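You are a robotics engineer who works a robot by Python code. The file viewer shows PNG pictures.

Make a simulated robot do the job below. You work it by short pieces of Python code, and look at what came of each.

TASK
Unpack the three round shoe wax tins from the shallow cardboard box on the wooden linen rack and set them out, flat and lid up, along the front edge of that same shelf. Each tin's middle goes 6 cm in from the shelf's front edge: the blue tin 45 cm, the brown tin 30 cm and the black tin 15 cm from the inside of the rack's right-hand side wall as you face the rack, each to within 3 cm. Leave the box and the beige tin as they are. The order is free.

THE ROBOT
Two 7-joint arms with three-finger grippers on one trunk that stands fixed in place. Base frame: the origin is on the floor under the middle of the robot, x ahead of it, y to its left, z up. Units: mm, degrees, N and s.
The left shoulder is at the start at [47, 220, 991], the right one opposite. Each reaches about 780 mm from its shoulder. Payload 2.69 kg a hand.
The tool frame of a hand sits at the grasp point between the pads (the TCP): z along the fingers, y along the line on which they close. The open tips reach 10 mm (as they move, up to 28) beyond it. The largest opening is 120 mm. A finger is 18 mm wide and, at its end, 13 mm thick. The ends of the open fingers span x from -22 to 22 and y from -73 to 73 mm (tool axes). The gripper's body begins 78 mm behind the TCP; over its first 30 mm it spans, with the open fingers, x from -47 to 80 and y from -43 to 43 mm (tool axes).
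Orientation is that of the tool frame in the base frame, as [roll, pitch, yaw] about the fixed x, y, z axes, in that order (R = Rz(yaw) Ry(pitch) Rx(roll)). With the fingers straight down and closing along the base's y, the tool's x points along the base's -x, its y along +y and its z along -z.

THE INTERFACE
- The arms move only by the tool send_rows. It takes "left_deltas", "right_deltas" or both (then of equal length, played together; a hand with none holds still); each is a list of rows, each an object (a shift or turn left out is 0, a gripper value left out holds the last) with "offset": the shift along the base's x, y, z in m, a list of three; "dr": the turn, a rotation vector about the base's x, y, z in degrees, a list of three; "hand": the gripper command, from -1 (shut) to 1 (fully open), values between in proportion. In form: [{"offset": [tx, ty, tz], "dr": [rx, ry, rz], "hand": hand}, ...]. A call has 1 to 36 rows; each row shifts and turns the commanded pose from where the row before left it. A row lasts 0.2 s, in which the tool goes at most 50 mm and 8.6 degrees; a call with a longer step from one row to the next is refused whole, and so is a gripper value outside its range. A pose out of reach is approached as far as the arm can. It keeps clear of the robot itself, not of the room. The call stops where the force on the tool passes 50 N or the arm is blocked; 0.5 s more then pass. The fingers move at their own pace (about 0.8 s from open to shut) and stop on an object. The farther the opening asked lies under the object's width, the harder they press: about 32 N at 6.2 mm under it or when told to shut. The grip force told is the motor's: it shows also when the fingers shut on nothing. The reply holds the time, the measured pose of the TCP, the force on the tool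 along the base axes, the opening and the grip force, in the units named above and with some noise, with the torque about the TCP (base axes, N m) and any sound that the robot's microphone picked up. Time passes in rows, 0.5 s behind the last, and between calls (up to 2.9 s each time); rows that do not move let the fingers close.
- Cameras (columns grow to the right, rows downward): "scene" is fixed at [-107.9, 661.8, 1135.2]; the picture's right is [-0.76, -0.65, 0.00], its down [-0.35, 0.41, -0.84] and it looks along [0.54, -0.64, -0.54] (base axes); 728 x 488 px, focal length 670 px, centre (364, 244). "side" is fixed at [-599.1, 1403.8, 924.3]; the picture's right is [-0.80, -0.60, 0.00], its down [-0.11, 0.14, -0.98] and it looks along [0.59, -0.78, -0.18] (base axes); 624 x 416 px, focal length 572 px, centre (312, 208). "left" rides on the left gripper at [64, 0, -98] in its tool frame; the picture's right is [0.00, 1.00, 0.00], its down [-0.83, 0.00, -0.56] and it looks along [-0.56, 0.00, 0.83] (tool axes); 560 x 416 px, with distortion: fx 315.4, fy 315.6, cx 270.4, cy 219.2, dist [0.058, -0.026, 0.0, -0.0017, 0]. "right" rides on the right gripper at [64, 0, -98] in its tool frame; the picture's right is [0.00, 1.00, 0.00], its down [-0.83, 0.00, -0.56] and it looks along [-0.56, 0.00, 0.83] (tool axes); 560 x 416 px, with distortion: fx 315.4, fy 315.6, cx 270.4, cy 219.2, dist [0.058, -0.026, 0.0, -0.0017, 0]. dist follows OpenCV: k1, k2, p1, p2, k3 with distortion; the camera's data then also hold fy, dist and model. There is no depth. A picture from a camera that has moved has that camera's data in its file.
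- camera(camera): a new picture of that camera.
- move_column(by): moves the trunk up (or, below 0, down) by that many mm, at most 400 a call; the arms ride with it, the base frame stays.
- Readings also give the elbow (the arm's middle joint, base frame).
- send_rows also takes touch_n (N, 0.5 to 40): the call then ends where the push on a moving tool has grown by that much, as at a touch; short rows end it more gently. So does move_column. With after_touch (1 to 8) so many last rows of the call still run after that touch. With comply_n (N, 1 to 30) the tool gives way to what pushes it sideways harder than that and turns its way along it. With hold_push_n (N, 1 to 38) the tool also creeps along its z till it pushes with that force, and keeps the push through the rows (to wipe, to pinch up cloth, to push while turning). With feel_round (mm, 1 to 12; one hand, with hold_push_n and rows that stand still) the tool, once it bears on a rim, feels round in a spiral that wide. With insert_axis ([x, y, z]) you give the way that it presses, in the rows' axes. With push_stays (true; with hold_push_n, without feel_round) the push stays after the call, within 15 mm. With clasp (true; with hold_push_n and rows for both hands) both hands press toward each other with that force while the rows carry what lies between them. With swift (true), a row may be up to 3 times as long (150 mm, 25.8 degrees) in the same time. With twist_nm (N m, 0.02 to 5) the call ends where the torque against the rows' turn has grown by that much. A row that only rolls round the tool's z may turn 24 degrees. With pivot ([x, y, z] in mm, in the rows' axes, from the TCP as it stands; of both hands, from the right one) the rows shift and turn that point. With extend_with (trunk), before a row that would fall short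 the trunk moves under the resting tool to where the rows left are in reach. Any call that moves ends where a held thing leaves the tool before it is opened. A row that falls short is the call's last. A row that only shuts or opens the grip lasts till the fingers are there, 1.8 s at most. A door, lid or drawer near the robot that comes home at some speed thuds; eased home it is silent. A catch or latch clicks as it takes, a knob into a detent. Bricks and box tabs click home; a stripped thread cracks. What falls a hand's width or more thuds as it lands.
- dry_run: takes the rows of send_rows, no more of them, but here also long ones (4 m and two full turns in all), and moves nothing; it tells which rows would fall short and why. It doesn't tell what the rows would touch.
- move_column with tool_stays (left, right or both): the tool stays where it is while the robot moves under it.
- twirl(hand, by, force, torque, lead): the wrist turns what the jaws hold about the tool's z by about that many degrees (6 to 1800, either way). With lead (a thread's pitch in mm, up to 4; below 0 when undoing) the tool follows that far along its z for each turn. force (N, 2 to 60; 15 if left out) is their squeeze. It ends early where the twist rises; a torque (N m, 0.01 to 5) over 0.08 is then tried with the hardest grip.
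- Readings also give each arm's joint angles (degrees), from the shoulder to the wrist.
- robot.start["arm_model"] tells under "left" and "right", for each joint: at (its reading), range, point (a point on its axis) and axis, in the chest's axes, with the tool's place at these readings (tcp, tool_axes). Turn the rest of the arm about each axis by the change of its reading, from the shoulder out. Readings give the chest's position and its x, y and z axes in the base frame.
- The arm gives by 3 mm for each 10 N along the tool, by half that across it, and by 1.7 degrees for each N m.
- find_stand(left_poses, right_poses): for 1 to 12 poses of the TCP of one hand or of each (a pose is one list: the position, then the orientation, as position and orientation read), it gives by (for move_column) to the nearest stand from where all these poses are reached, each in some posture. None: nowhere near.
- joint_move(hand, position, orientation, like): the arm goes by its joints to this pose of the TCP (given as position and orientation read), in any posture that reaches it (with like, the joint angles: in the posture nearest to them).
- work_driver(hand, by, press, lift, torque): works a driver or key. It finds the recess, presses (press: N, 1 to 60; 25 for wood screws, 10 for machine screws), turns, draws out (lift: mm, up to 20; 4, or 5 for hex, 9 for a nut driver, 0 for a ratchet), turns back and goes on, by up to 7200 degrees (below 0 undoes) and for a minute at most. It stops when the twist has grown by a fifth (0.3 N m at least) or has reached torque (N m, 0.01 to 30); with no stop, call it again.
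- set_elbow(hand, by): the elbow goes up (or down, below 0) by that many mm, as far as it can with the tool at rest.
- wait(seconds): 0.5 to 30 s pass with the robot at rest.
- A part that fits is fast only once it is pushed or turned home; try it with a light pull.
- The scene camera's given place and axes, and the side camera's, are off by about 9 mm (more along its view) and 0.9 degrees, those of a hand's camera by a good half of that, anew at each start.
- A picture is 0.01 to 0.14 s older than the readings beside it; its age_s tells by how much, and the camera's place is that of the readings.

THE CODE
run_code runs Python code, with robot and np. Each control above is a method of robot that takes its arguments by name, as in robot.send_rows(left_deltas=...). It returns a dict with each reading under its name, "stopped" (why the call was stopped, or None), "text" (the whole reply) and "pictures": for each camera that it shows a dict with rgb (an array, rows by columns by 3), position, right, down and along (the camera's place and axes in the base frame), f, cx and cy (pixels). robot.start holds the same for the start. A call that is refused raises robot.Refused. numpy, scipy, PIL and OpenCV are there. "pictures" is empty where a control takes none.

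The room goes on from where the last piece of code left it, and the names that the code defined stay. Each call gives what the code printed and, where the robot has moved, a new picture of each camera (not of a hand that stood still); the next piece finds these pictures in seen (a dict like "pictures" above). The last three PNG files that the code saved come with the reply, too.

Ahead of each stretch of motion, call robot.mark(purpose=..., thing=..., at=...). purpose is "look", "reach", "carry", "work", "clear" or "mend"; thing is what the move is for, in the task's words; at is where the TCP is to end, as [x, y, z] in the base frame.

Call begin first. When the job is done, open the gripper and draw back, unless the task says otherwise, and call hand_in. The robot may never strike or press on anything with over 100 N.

Request:
begin()

```text
The code runs in /workdir/runs/start0.
t: 0.0
left_position: [346.5, 211.6, 733.2]
left_orientation: [-179.9, 0.0, -180.0]
left_ft_force: [0.3, -0.9, -0.8]
left_wrist_torque: [0.0, 0.04, -0.01]
left_opening: 120.0
left_gripper_force: 0.0
left_joint angles: [167.0, -2.2, 0.7, 126.8, 4.7, -15.9, -2.7]
left_elbow: [242.3, 206.6, 1204.3]
right_position: [385.9, -127.6, 727.7]
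right_orientation: [180.0, 0.0, 180.0]
right_ft_force: [0.8, -0.3, 0.3]
right_wrist_torque: [-0.02, 0.02, -0.03]
right_opening: 120.1
right_gripper_force: 0.1
right_joint angles: [159.5, 0.1, 18.9, 114.0, -31.3, -26.1, 42.3]
right_elbow: [270.6, -210.6, 1176.8]
trunk travel left (down, up): [-361.0, 77.0]
chest position: [28.9, -1.4, 999.2]
chest axes: [[0.9115, 0.0, -0.4113], [0.0, 1.0, 0.0], [0.4113, 0.0, 0.9115]]
at 0 s; pictures: scene, right, left, side
```

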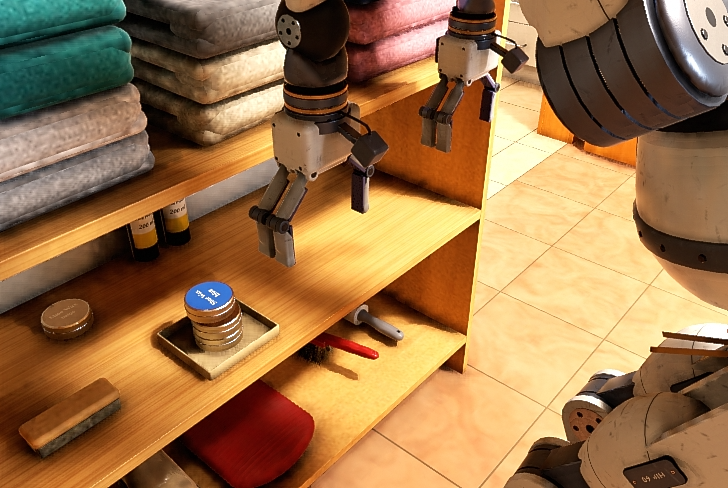

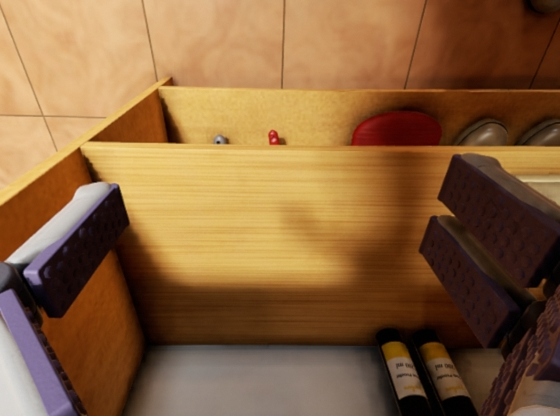

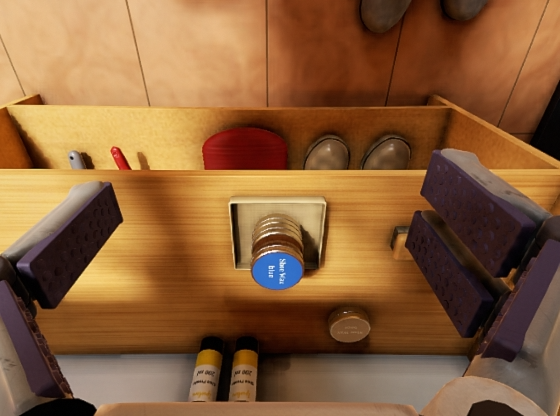

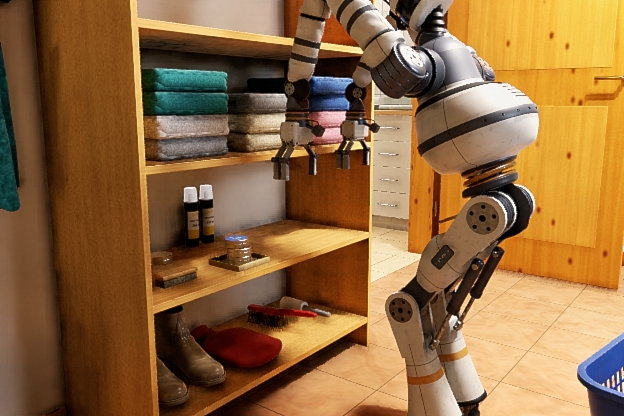

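```python
import cv2, numpy as np
from PIL import Image
S=robot.start
print(S.keys())
P=S['pictures']
for k,v in P.items():
    print(k,{a:(b if a!='rgb' else b.shape) for a,b in v.items()})
print(S['arm_model'])
def crop(img,box,s,name):
    im=Image.fromarray(img).crop(box); im=im.resize((im.width*s,im.height*s),Image.BICUBIC); im.save(name)
crop(P['scene']['rgb'],(140,260,300,390),6,'a.png')
crop(P['left']['rgb'],(210,170,400,350),5,'b.png')
crop(P['side']['rgb'],(130,130,400,330),4,'c.png')
```

```text
dict_keys(['stopped', 'text', 't', 'left_position', 'left_orientation', 'left_ft_force', 'left_wrist_torque', 'left_opening', 'left_gripper_force', 'left_joint angles', 'left_elbow', 'right_position', 'right_orientation', 'right_ft_force', 'right_wrist_torque', 'right_opening', 'right_gripper_force', 'right_joint angles', 'right_elbow', 'trunk travel left (down, up)', 'chest position', 'chest axes', 'pictures', 'arm_model'])
scene {'position': array([-107.9,  661.8, 1135.2]), 'right': array([-0.7617, -0.6479,  0.    ]), 'down': array([-0.3511,  0.4128, -0.8404]), 'along': array([ 0.5445, -0.6402, -0.5419]), 'f': 670.4, 'cx': 364.0, 'cy': 244.0, 'age_s': 0.075, 'rgb': (488, 728, 3)}
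right {'position': array([ 321.1, -128.1,  826.1]), 'right': array([-5.4e-03,  1.0e+00,  5.0e-04]), 'down': array([0.8312, 0.0042, 0.5559]), 'along': array([ 0.5559,  0.0033, -0.8312]), 'f': 315.4, 'cx': 270.4, 'cy': 219.2, 'fy': 315.6, 'dist': array([ 0.058 , -0.026 ,  0.    , -0.0017,  0.    ]), 'model': 'radial', 'age_s': 0.105, 'rgb': (416, 560, 3)}
left {'position': array([282.4, 213. , 831.2]), 'right': array([2.8e-03, 1.0e+00, 3.0e-04]), 'down': array([ 0.8311, -0.0024,  0.556 ]), 'along': array([ 0.556 , -0.0013, -0.8311]), 'f': 315.4, 'cx': 270.4, 'cy': 219.2, 'fy': 315.6, 'dist': array([ 0.058 , -0.026 ,  0.    , -0.0017,  0.    ]), 'model': 'radial', 'age_s': 0.093, 'rgb': (416, 560, 3)}
side {'position': array([-599.1, 1403.8,  924.3]), 'right': array([-0.7976, -0.6031,  0.    ]), 'down': array([-0.1096,  0.145 , -0.9833]), 'along': array([ 0.5931, -0.7843, -0.1818]), 'f': 571.5, 'cx': 312.0, 'cy': 208.0, 'age_s': 0.093, 'rgb': (416, 624, 3)}
{'left': {'at': [166.97, -2.16, 0.69, 126.83, 4.74, -15.87, -2.69], 'range': [[-66.0, 170.0], [-23.0, 147.0], [-147.0, 147.0], [2.0, 144.0], [-164.0, 164.0], [-115.0, 115.0], [-172.0, 172.0]], 'point': [[20.0, 154.2, 0.0], [20.0, 220.2, 0.0], [39.7, 216.9, 85.1], [113.2, 208.9, 277.1], [190.3, 209.0, 229.6], [308.1, 211.3, 89.9], [330.7, 211.3, 39.7]], 'axis': [[0.0, -1.0, 0.0], [-0.9742, 0.0, 0.2255], [-0.2253, 0.0376, -0.9736], [0.0203, 0.9992, 0.0339], [-0.6446, -0.0129, 0.7644], [0.0429, -0.9989, 0.0193], [-0.4113, 0.0, 0.9115]], 'slides': [False, False, False, False, False, False, False], 'tcp': [398.8, 211.3, -111.0], 'tool_axes': [[-0.9115, -0.0001, -0.4113], [-0.0001, 1.0, 0.0], [0.4113, 0.0, -0.9115]]}, 'right': {'at': [159.53, 0.07, 18.9, 114.04, -31.33, -26.14, 42.25], 'range': [[-66.0, 170.0], [-23.0, 147.0],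 [-147.0, 147.0], [2.0, 144.0], [-164.0, 164.0], [-115.0, 115.0], [-172.0, 172.0]], 'point': [[20.0, -154.2, 0.0], [20.0, -220.2, 0.0], [50.5, -220.3, 81.8], [146.9, -211.4, 263.5], [223.6, -182.2, 225.1], [345.5, -128.1, 100.2], [368.2, -128.1, 50.1]], 'axis': [[0.0, -1.0, 0.0], [0.9369, 0.0, -0.3496], [0.3496, -0.0012, 0.9369], [-0.303, 0.9461, 0.1144], [0.6672, 0.2963, -0.6834], [0.6127, -0.7401, 0.2773], [0.4123, 0.0001, -0.911]], 'slides': [False, False, False, False, False, False, False], 'tcp': [436.4, -128.0, -100.6], 'tool_axes': [[-0.911, -0.0002, -0.4123], [-0.0002, 1.0, 0.0], [0.4123, 0.0001, -0.911]]}}
at 0 s; pictures: a.png, b.png, c.png
```

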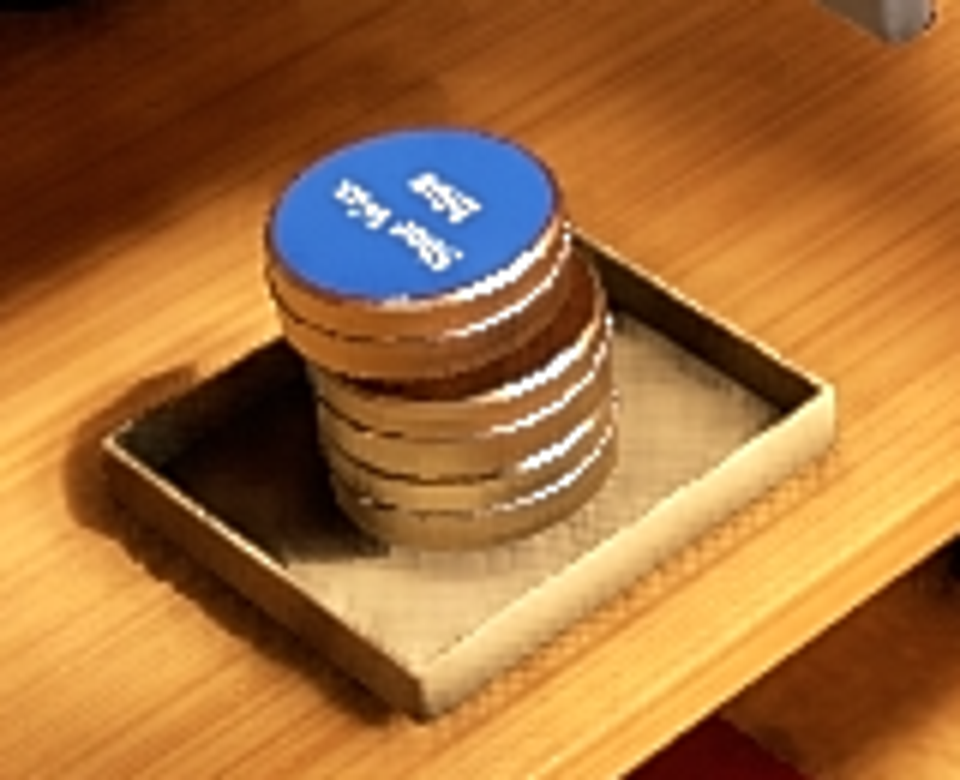

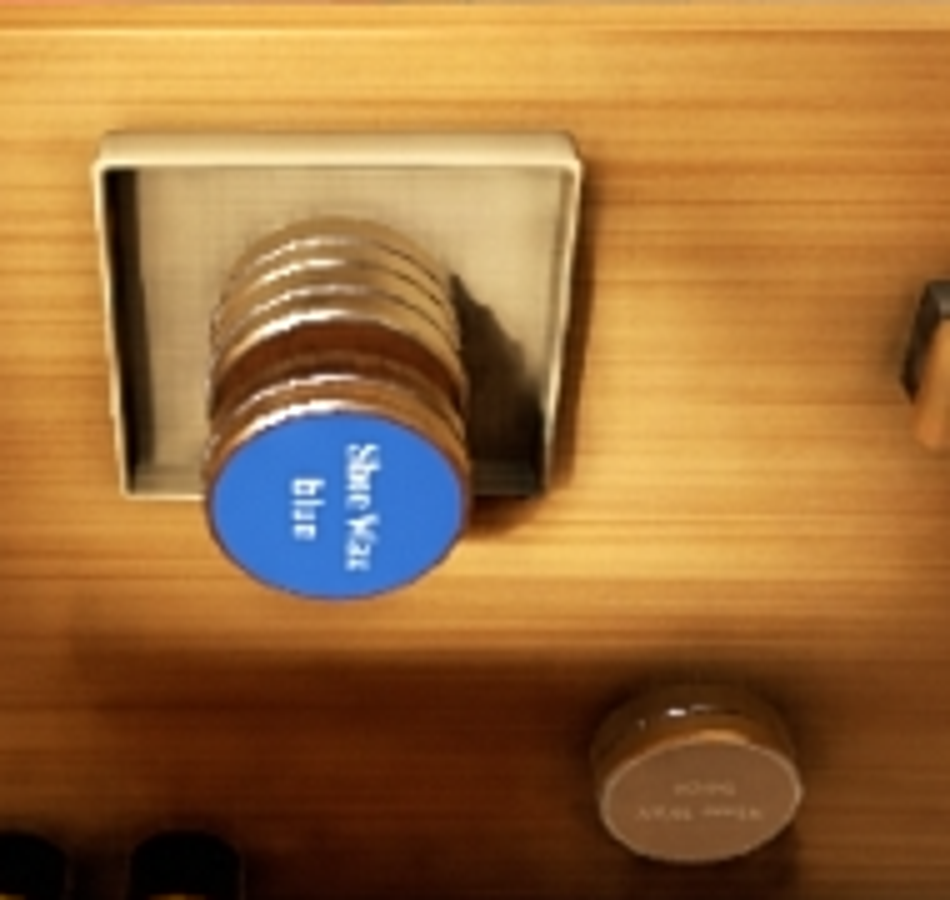

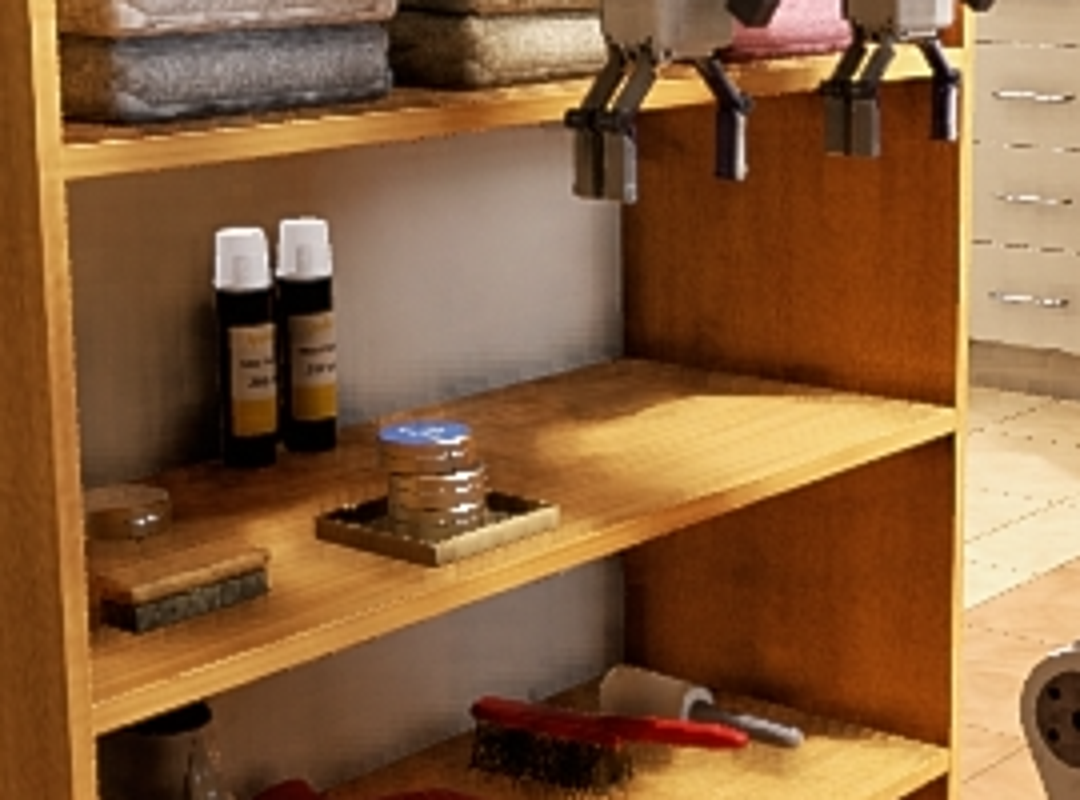

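```python
crop(P['scene']['rgb'],(400,160,520,260),8,'a.png')
crop(P['right']['rgb'],(50,60,210,190),6,'b.png')
crop(P['side']['rgb'],(320,120,400,260),7,'c.png')
```

```text
at 0 s; pictures: a.png, b.png, c.png
```

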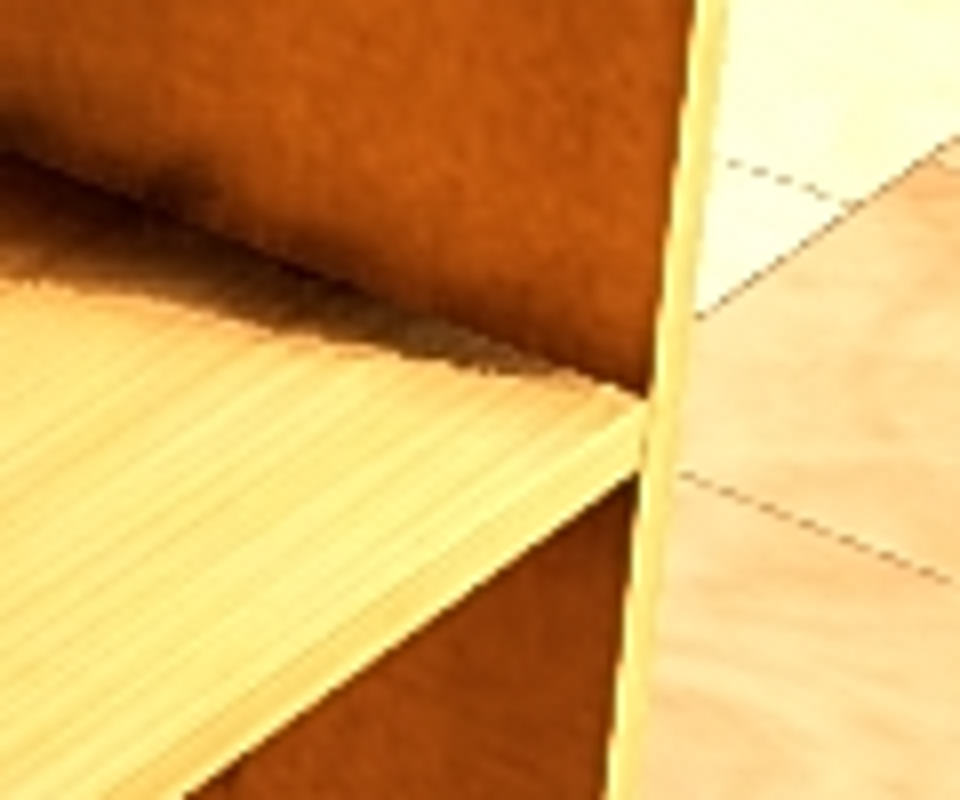

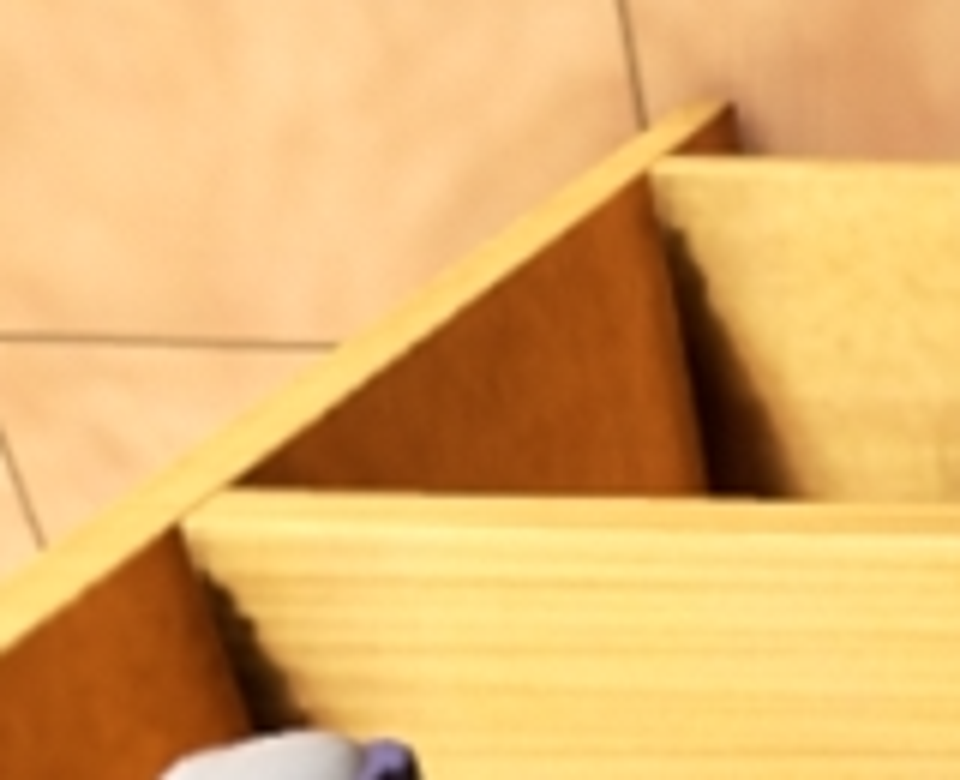

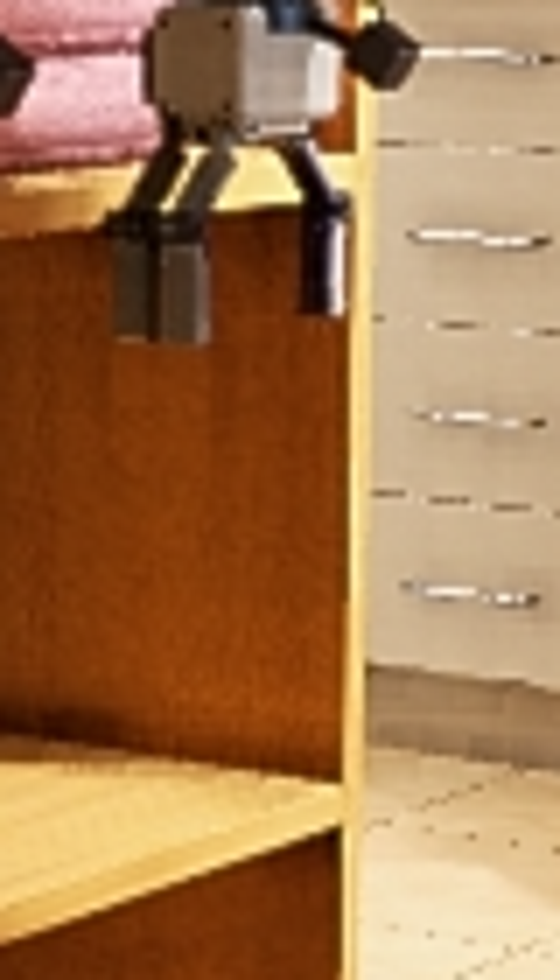

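```python
def ray(c,u,v):
    if 'dist' in c:
        K=np.array([[c['f'],0,c['cx']],[0,c['fy'],c['cy']],[0,0,1]])
        x,y=cv2.undistortPoints(np.array([[[u,v]]],float),K,np.array(c['dist']))[0,0]
    else:
        x,y=(u-c['cx'])/c['f'],(v-c['cy'])/c['f']
    d=x*c['right']+y*c['down']+c['along']
    return np.array(c['position'],float),d/np.linalg.norm(d)
def proj(c,p):
    p=np.atleast_2d(np.array(p,float))-c['position']
    q=np.stack([p@c['right'],p@c['down'],p@c['along']],1)
    if 'dist' in c:
        K=np.array([[c['f'],0,c['cx']],[0,c['fy'],c['cy']],[0,0,1]])
        return cv2.projectPoints(q,np.zeros(3),np.zeros(3),K,np.array(c['dist']))[0][:,0]
    return np.stack([c['cx']+c['f']*q[:,0]/q[:,2],c['cy']+c['f']*q[:,1]/q[:,2]],1)
def tri(obs):
    A=np.zeros((3,3));b=np.zeros(3);rs=[]
    for c,u,v in obs:
        o,d=ray(c,u,v);M=np.eye(3)-np.outer(d,d);A+=M;b+=M@o;rs.append((o,M))
    p=np.linalg.solve(A,b)
    return p.round(1),[round(float(np.linalg.norm(M@(p-o))),1) for o,M in rs]
def onz(c,u,v,z):
    o,d=ray(c,u,v);return (o+d*(z-o[2])/d[2]).round(1)
def Z(x0,y0,s,x,y): return (x0+x/s-0.5,y0+y/s-0.5)
sc,sd,L,Rr=P['scene'],P['side'],P['left'],P['right']
pts={
'blue':{'scene':Z(140,260,6,415,213),'left':Z(210,170,5,338,504),'side':Z(130,130,4,425,432)},
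'box_fl':{'scene':Z(140,260,6,420,677),'left':Z(210,170,5,580,163),'side':Z(130,130,4,437,545)},
'box_fr':{'scene':Z(140,260,6,830,387),'left':Z(210,170,5,97,165),'side':Z(130,130,4,558,506)},
'box_bl':{'scene':Z(140,260,6,105,441),'left':Z(210,170,5,548,495),'side':Z(130,130,4,317,516)},
'corner':{'scene':Z(400,160,8,648,400),'right':Z(50,60,6,180,524),'side':Z(320,120,7,342,787)},
'corner_lo':{'scene':Z(400,160,8,640,470),'right':Z(50,60,6,228,488),'side':Z(320,120,7,342,826)},
'beige':{'scene':(66,314),'left':Z(210,170,5,700,800),'side':Z(130,130,4,125,497)},
'low_corner':{'scene':(466,335),'right':Z(50,60,6,648,172),'side':(367,318)},
'floor':{'scene':(463,373),'right':Z(50,60,6,731,102),'side':(367,346)},
}
for k,v in pts.items(): print(k,tri([(P[c],*uv) for c,uv in v.items()]))
crop(P['scene']['rgb'],(0,0,728,488),2,'a.png')
crop(P['left']['rgb'],(0,0,560,416),2,'b.png')
crop(P['right']['rgb'],(0,0,560,416),2,'c.png')
```

```text
blue (array([572.4, 218.6, 532.2]), [10.9, 8.8, 7.0])
box_fl (array([500.7, 283.4, 473.7]), [8.2, 5.5, 6.0])
box_fr (array([500.6, 154.3, 475.6]), [11.0, 6.7, 7.1])
box_bl (array([621.8, 284.2, 474.7]), [11.0, 8.5, 6.3])
corner (array([ 464.8, -356.1,  464.4]), [13.0, 4.6, 9.7])
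corner_lo (array([ 465.1, -356.9,  443.4]), [13.2, 4.7, 9.7])
beige (array([762.4, 349. , 478.5]), [9.8, 8.5, 4.3])
low_corner (array([ 468.7, -363.1,  130.4]), [14.5, 6.0, 10.7])
floor (array([ 465.8, -362.6,   17.6]), [13.4, 5.6, 10.1])
at 0 s; pictures: a.png, b.png, c.png
```

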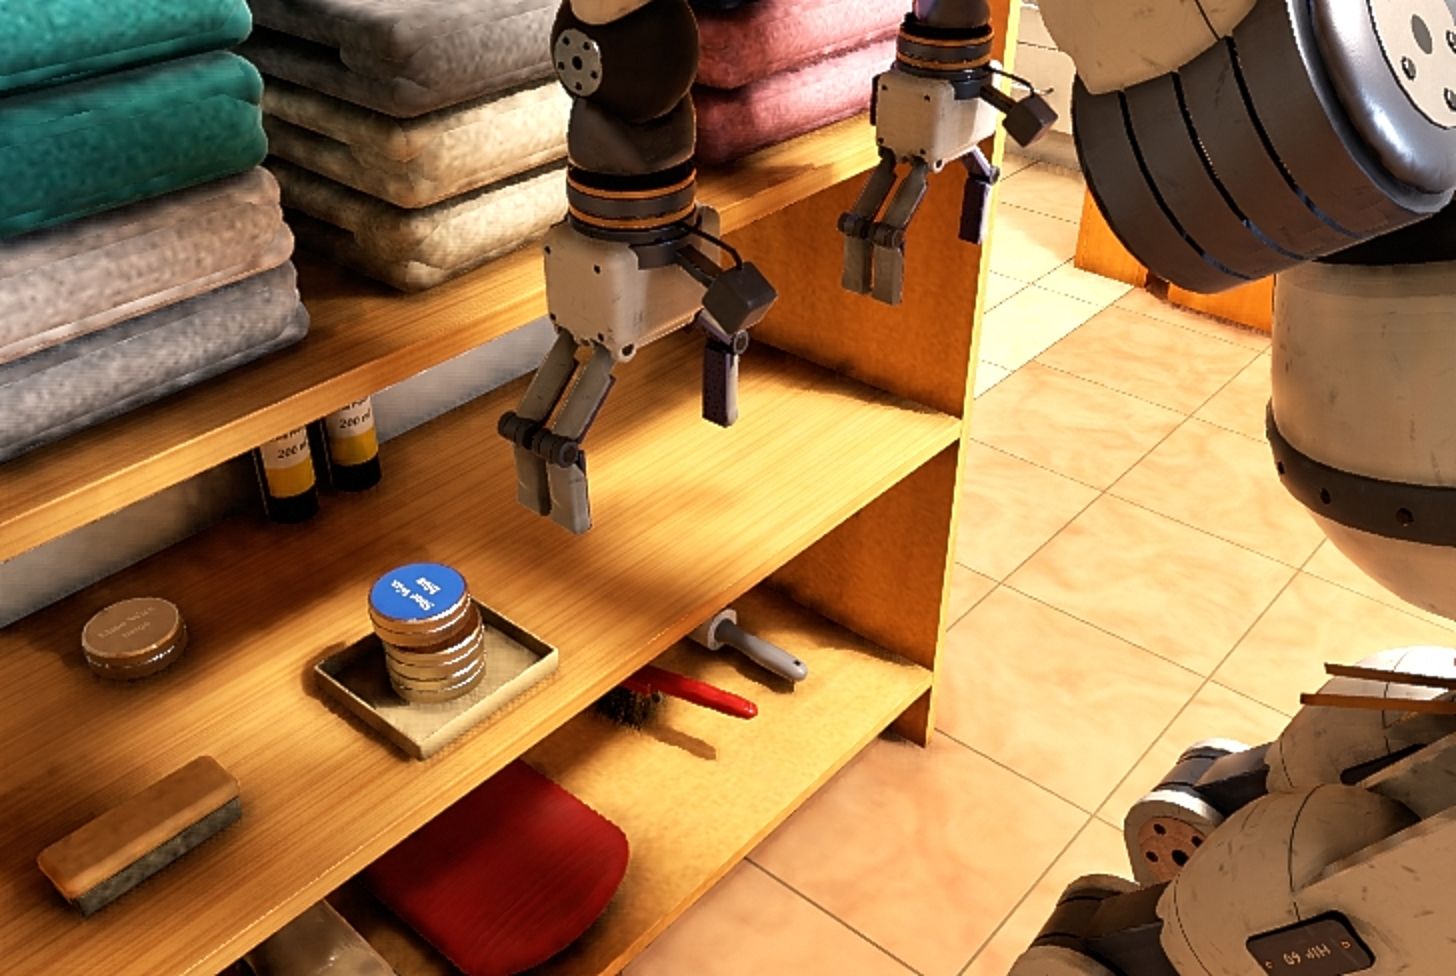

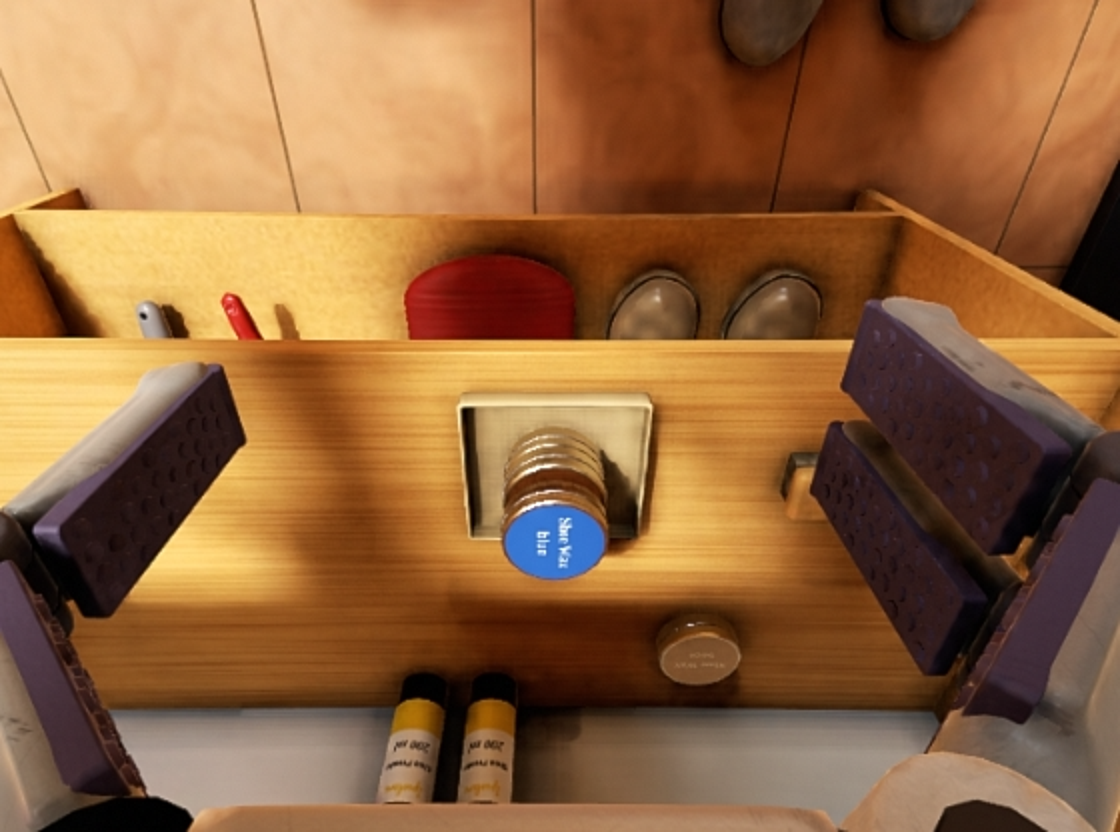

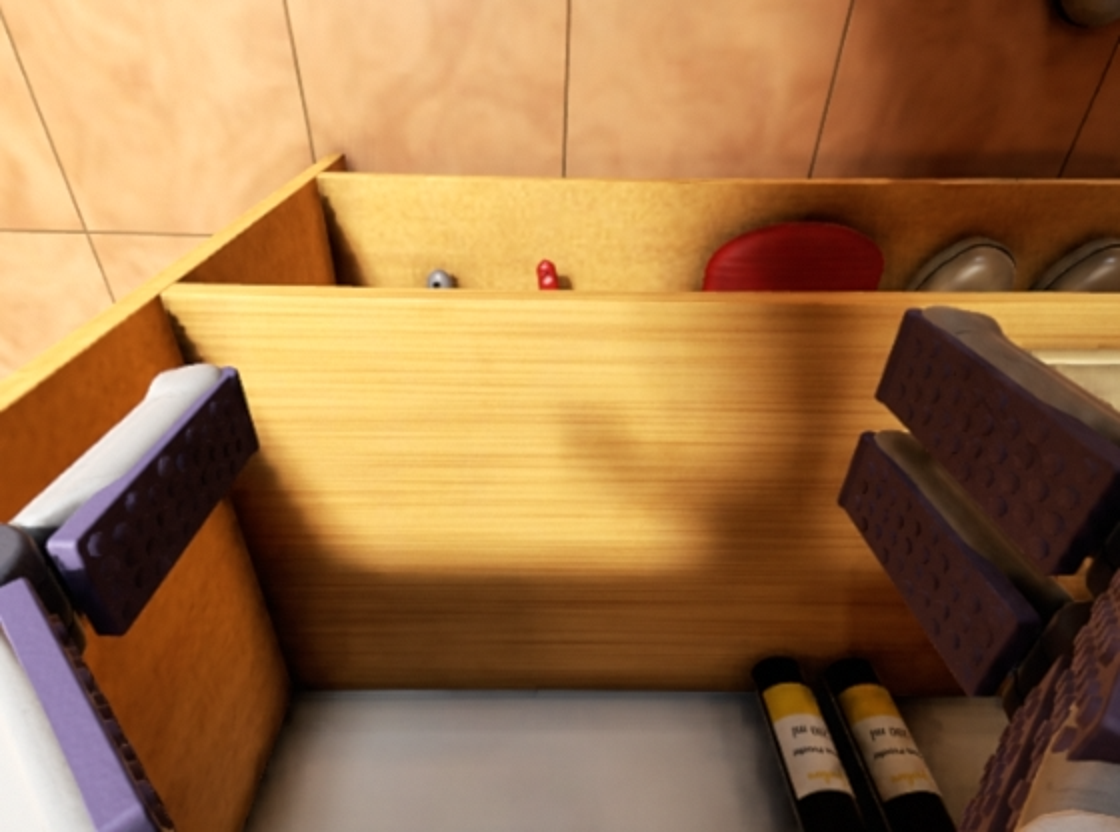

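```python
crop(P['side']['rgb'],(120,0,400,210),5,'a.png')
crop(P['side']['rgb'],(120,206,400,416),5,'b.png')
crop(P['scene']['rgb'],(230,40,520,280),5,'c.png')
```

```text
at 0 s; pictures: a.png, b.png, c.png
```

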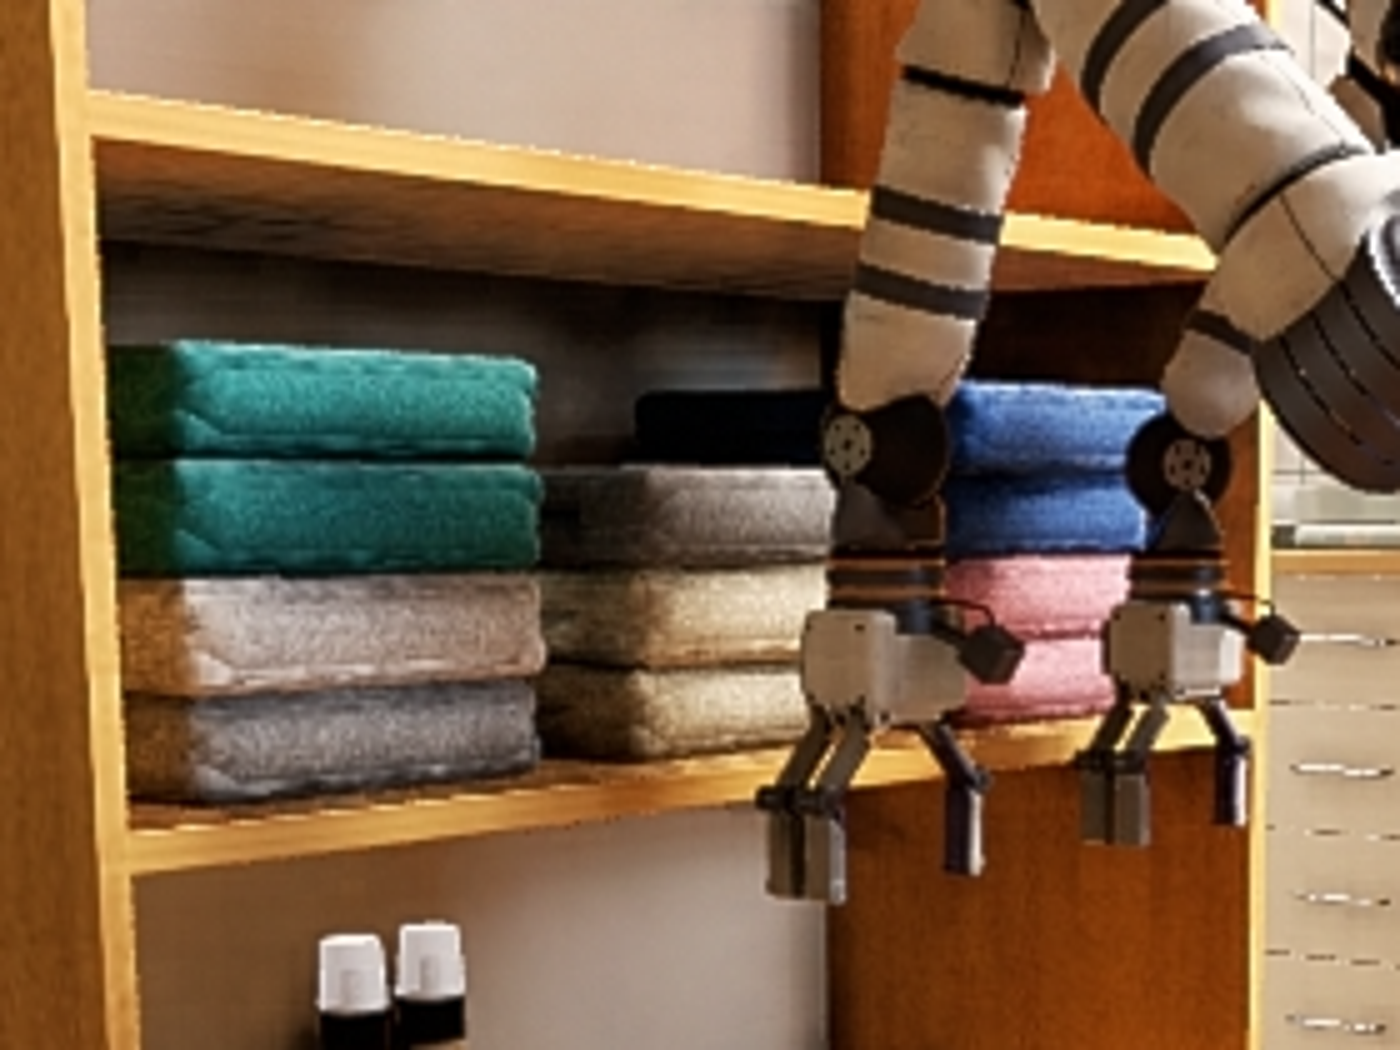

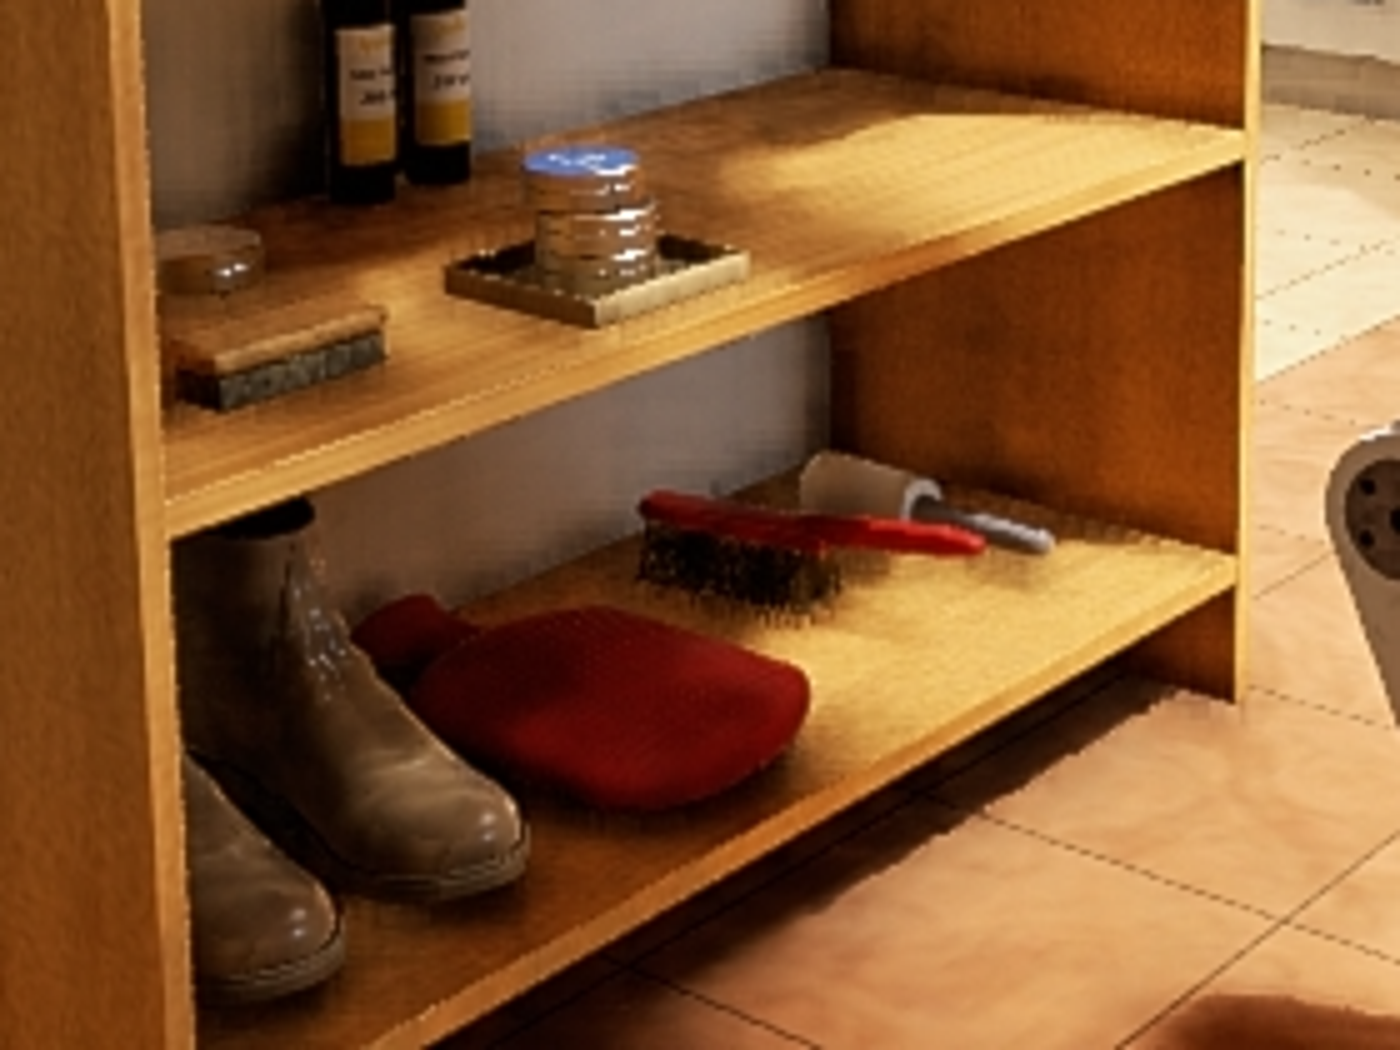

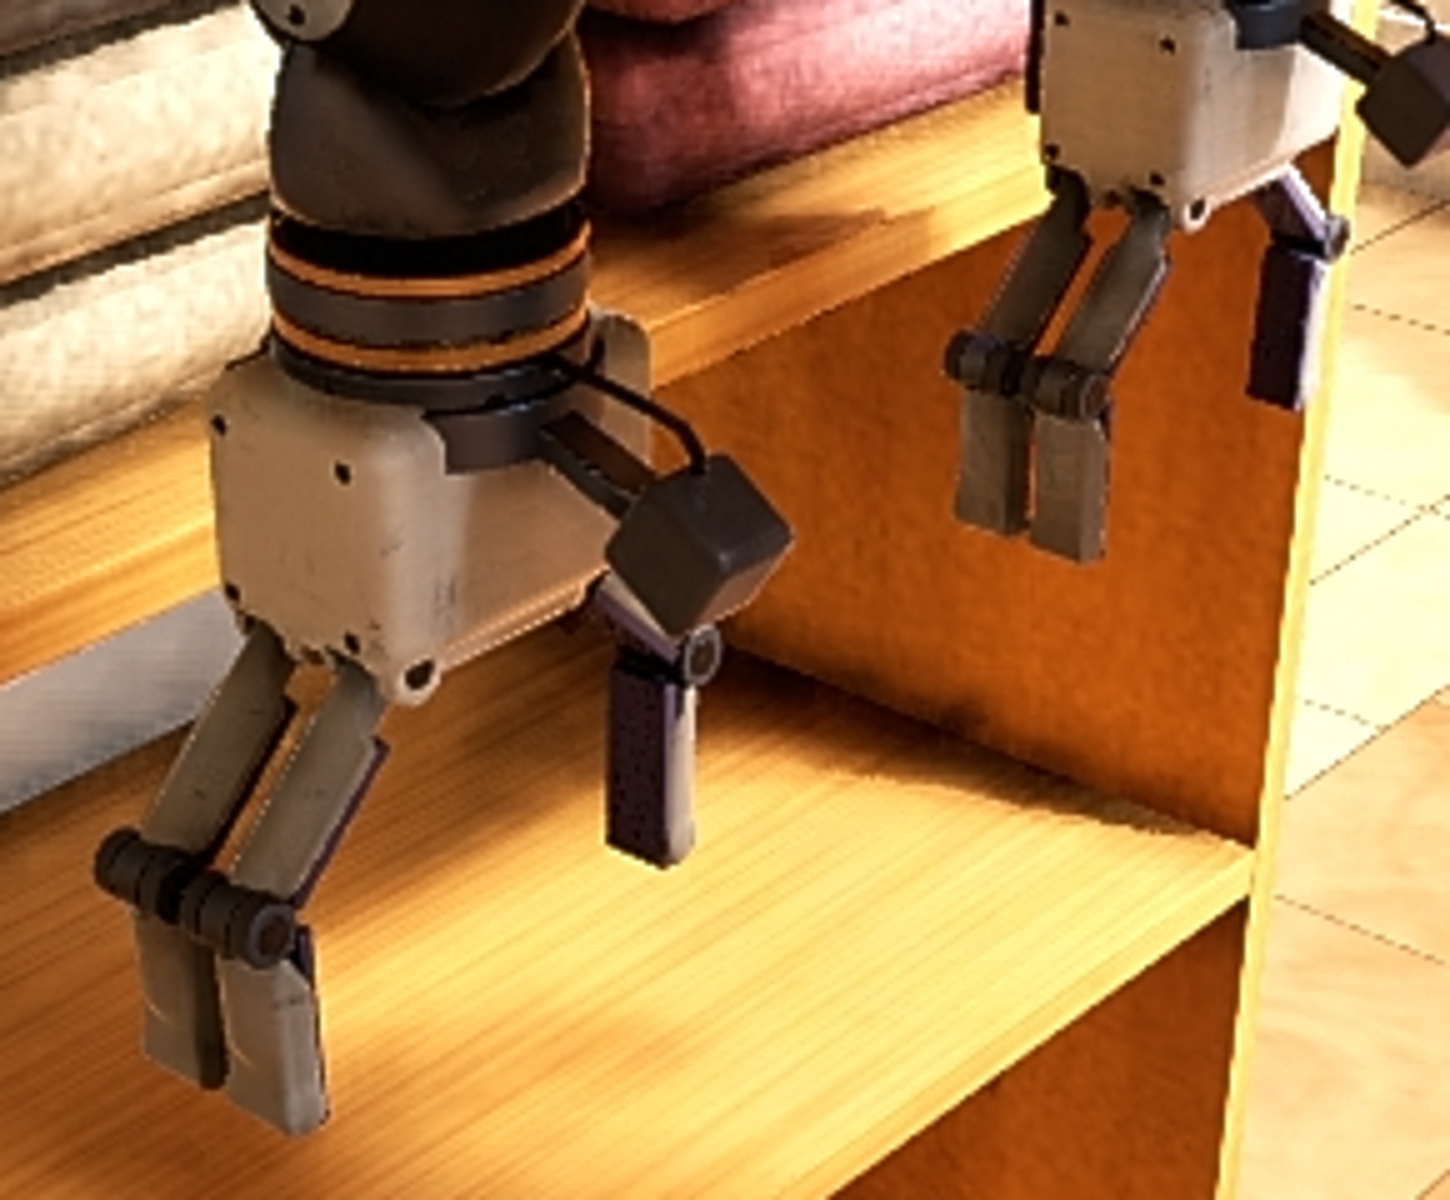

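```python
from scipy.spatial.transform import Rotation as Rot
from scipy.optimize import least_squares
def Rm(o): return Rot.from_euler('xyz',o,degrees=True).as_matrix()
def pose(r,h): return np.array(r[h+'_position'],float),Rm(r[h+'_orientation'])
def adj(c,d):
    B=np.stack([c['right'],c['down'],c['along']],1)
    B2=B@Rot.from_rotvec(np.radians(d[3:])).as_matrix()
    n=dict(c);n['position']=c['position']+B@d[:3];n['right'],n['down'],n['along']=B2.T
    return n
names=['scene','side','left','right']
G0=dict(X0=465,yaw=0,YR=-358,YL=600,Z0=120,Z1=455,Z2=795,Z3=1130,t=20,XB=830,bx=572,by=218,bz=530,fx=500,fy1=283,fy0=154,fz=474,fbx=621,ex=762,ey=349,ez=478)
A5=lambda x,y:Z(120,0,5,x,y); B5=lambda x,y:Z(120,206,5,x,y); C5=lambda x,y:Z(230,40,5,x,y); H=lambda x,y:Z(0,0,2,x,y)
def rk(g,x,y,z):
    x=g[x] if isinstance(x,str) else x; y=g[y] if isinstance(y,str) else y; z=g[z] if isinstance(z,str) else z
    a=np.radians(g['yaw']);dx=x-465
    return np.array([465+dx*np.cos(a)-y*np.sin(a),dx*np.sin(a)+y*np.cos(a),z])
def tl(h,v,r=S):
    p,R=pose(r,h);return p+R@np.array(v,float)
def build(g):
    O=[]
    for k,p in [('blue',[g['bx'],g['by'],g['bz']]),('box_fl',rk(g,'fx','fy1','fz')),('box_fr',rk(g,'fx','fy0','fz')),('box_bl',rk(g,'fbx','fy1','fz')),('corner',rk(g,'X0','YR','Z1')),('corner_lo',rk(g,'X0','YR',g['Z1']-g['t'])),('beige',[g['ex'],g['ey'],g['ez']])]:
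        for c,uv in pts[k].items(): O.append((c,p,uv,0.7))
    fl=rk(g,'X0','YR',0);lc=rk(g,'X0','YR','Z0')
    O+=[('scene',fl,H(925,746),1),('right',fl,Z(50,60,6,731,102),.7),('left',fl,H(79,189),1),('side',fl,B5(1235,702),.7)]
    O+=[('scene',lc,H(932,671),1),('right',lc,Z(50,60,6,648,172),.7),('left',lc,H(13,214),1),('side',lc,B5(1236,558),.7)]
    O+=[('left',rk(g,'X0','YL',0),H(863,191),1),('left',rk(g,'X0','YL','Z0'),H(903,217),1)]
    O+=[('side',rk(g,'X0','YL','Z1'),B5(166,502),.7),('side',rk(g,'X0','YL',g['Z1']-g['t']),B5(168,542),.7),('side',rk(g,'X0','YL','Z2'),A5(130,833),.7),('side',rk(g,'X0','YL',g['Z2']-g['t']),A5(133,876),.7),('side',rk(g,'X0','YL','Z3'),A5(90,91),.7),('side',rk(g,'X0','YL',g['Z3']-g['t']),A5(93,136),.7)]
    O+=[('side',rk(g,'X0','YR','Z2'),Z(320,120,7,355,155),.7),('side',rk(g,'XB','YR','Z1'),B5(830,67),1),('right',rk(g,'XB','YR','Z1'),H(293,689),1)]
    for c,h,F,ls in [('scene','left',C5,[(607,843),(665,866),(143,1052),(297,1135)]),('scene','right',C5,[(1247,394),(1297,409),(955,518),(1085,562)]),('side','left',A5,[(945,870),(972,875),(768,893),(835,904)]),('side','right',A5,[(1215,823),(1238,826),(1081,840),(1140,846)])]:
        for v,uv in zip([(-9,-60,10),(9,-60,10),(-22,72,10),(22,72,10)],ls): O.append((c,tl(h,v),F(*uv),1.0))
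    for h,ls in [('left',[(220,364),(245,442),(868,299),(840,388),(830,423),(810,492)]),('right',[(235,367),(258,447),(908,309),(875,398),(862,432),(838,503)])]:
        for v,uv in zip([(9,-60,10),(-9,-60,10),(22,60,10),(4,60,10),(-4,60,10),(-22,60,10)],ls): O.append((h,tl(h,v),H(*uv),2.5))
    Ls=[]
    def ln(x,z): return rk(g,x,-300,z),rk(g,x,500,z)
    lo=ln('X0',g['Z1']-g['t'])
    Ls+=[('left',lo,H(10,338)),('left',lo,H(560,340)),('left',lo,H(1050,339)),('right',lo,H(600,291)),('right',lo,H(1100,292)),('scene',lo,H(235,975)),('left',ln('XB','Z1'),H(300,709)),('left',ln('XB','Z1'),H(800,708)),('right',ln('XB','Z1'),H(700,692))]
    up=ln('X0',g['Z2']-g['t'])
    Ls+=[('scene',up,H(0,563)),('scene',up,C5(0,686)),('scene',up,C5(660,387)),('scene',up,C5(1000,233))]
    return O,Ls
extra=[]
def res(x,verbose=False):
    g=dict(zip(G0,x[24:]));D={n:x[6*i:6*i+6] for i,n in enumerate(names)};C={n:adj(P[n],D[n]) for n in names}
    O,Ls=build(g);r=[]
    for c,p,uv,s in O:
        e=(proj(C[c],p)[0]-uv);r+=list(e/s)
        if verbose and np.abs(e/s).max()>1.3: print(c,np.round(p),e.round(1))
    for c,(a,b),uv in Ls:
        o,d=ray(C[c],*uv);n=np.cross(a-o,b-o);n/=np.linalg.norm(n);e=n@d*C[c]['f'];r.append(e)
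        if verbose and abs(e)>1.3: print('line',c,uv,e)
    for n in names:
        k=1 if n in('scene','side') else .55
        r+=list(D[n]/(k*np.array([6,6,10,.6,.6,.6])))
    for f in extra: r+=list(f(g,D))
    return np.array(r)
x0=np.r_[np.zeros(24),list(G0.values())]
sol=least_squares(res,x0,loss='soft_l1',diff_step=None,x_scale='jac')
res(sol.x,True)
g=dict(zip(G0,sol.x[24:]));D={n:sol.x[6*i:6*i+6] for i,n in enumerate(names)}
sd_=np.sqrt(np.diag(np.linalg.inv(sol.jac.T@sol.jac)))
print({k:(round(v,1),round(s,1)) for (k,v),s in zip(g.items(),sd_[24:])});print({k:v.round(2) for k,v in D.items()})
```

```text
scene [368. 284. 723.] [1.4 1.3]
line scene (117.0, 487.0) -3.995979805141455
{'X0': (np.float64(471.3), np.float64(1.3)), 'yaw': (np.float64(0.1), np.float64(0.1)), 'YR': (np.float64(-362.9), np.float64(2.1)), 'YL': (np.float64(604.3), np.float64(2.3)), 'Z0': (np.float64(115.8), np.float64(2.2)), 'Z1': (np.float64(445.8), np.float64(1.3)), 'Z2': (np.float64(777.3), np.float64(1.2)), 'Z3': (np.float64(1097.4), np.float64(2.2)), 't': (np.float64(20.1), np.float64(0.9)), 'XB': (np.float64(869.2), np.float64(3.8)), 'bx': (np.float64(572.8), np.float64(2.3)), 'by': (np.float64(220.5), np.float64(1.2)), 'bz': (np.float64(522.4), np.float64(2.0)), 'fx': (np.float64(501.5), np.float64(1.4)), 'fy1': (np.float64(286.1), np.float64(1.1)), 'fy0': (np.float64(155.1), np.float64(1.2)), 'fz': (np.float64(464.6), np.float64(1.5)), 'fbx': (np.float64(622.7), np.float64(2.0)), 'ex': (np.float64(760.6), np.float64(3.1)), 'ey': (np.float64(352.6), np.float64(1.7)), 'ez': (np.float64(469.9), np.float64(2.2))}
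{'scene': array([-4.46,  5.91, 12.2 , -0.71, -0.18, -0.31]), 'side': array([ 5.76,  1.11,  2.34, -0.19, -0.08, -0.1 ]), 'left': array([ 0.81, -0.13, -1.91, -0.13, -0.27, -0.29]), 'right': array([-4.12, -1.73,  2.78, -0.29,  0.37, -0.34])}
at 0 s; pictures: none, as the robot has not moved
```

```python
R0=Rm([180,0,180])
def Rt(th,yaw=0): return Rot.from_euler('z',yaw,degrees=True).as_matrix()@Rot.from_euler('y',-th,degrees=True).as_matrix()@R0
def eul(R): return [float(v) for v in Rot.from_matrix(R).as_euler('xyz',degrees=True)]
def ps(p,th,yaw=0): return [float(v) for v in p]+eul(Rt(th,yaw))
print(Rt(35).round(2))
for nm,p in [('blue',ps([565,220,530],40)),('black',ps([550,220,480],35)),('pb',ps([525,87,480],40)),('pbr',ps([525,-63,480],35)),('pbr20',ps([525,-63,480],35,-20)),('pk',ps([525,-213,480],35)),('pk20',ps([525,-213,480],35,-20)),('pk35',ps([525,-213,480],35,-35)),('pk50',ps([525,-213,480],35,-50)),('pk40/40',ps([525,-213,480],40,-40))]:
    r=robot.find_stand(left_poses=[p]);print(nm,r['text'])
print(r)
```

```text
[[-0.82  0.    0.57]
 [ 0.    1.    0.  ]
 [-0.57  0.   -0.82]]
blue by: -100.0
black by: -100.0
pb by: -100.0
pbr by: -300.0
pbr20 by: -200.0
pk by: None
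pk20 by: None
pk35 by: None
pk50 by: None
pk40/40 by: None
{'stopped': None, 'text': 'by: None', 'by': None, 'pictures': {}}
at 0 s; pictures: scene, side
```

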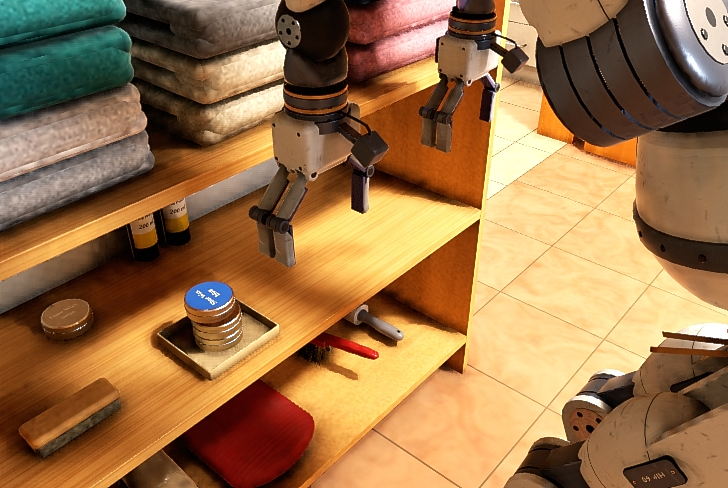

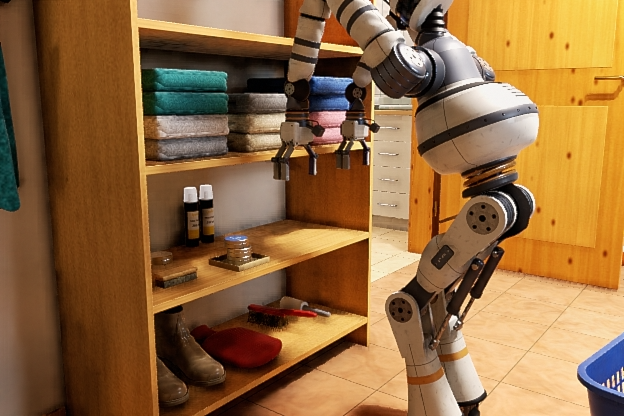

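```python
import time
t0=time.time()
for h,pt,sg in [('left',[525,-208,478],-1),('right',[550,215,480],1)]:
    for th in (30,40,50,60):
        print(h,th,[(yw,robot.find_stand(**{h+'_poses':[ps(pt,th,sg*yw)]})['by']) for yw in (20,35,50,65,80)],round(time.time()-t0))
```

```text
left 30 [(20, None), (35, None), (50, None), (65, -200.0), (80, -300.0)] 1
left 40 [(20, None), (35, None), (50, None), (65, -200.0), (80, -300.0)] 1
left 50 [(20, None), (35, None), (50, None), (65, -200.0), (80, -300.0)] 2
left 60 [(20, None), (35, None), (50, None), (65, -200.0), (80, -300.0)] 2
right 30 [(20, None), (35, -300.0), (50, -300.0), (65, -300.0), (80, -300.0)] 3
right 40 [(20, None), (35, -300.0), (50, -300.0), (65, -300.0), (80, -300.0)] 4
right 50 [(20, None), (35, -300.0), (50, -300.0), (65, -300.0), (80, -300.0)] 4
right 60 [(20, None), (35, -300.0), (50, -300.0), (65, -300.0), (80, -300.0)] 5
at 0 s; pictures: scene, side
```

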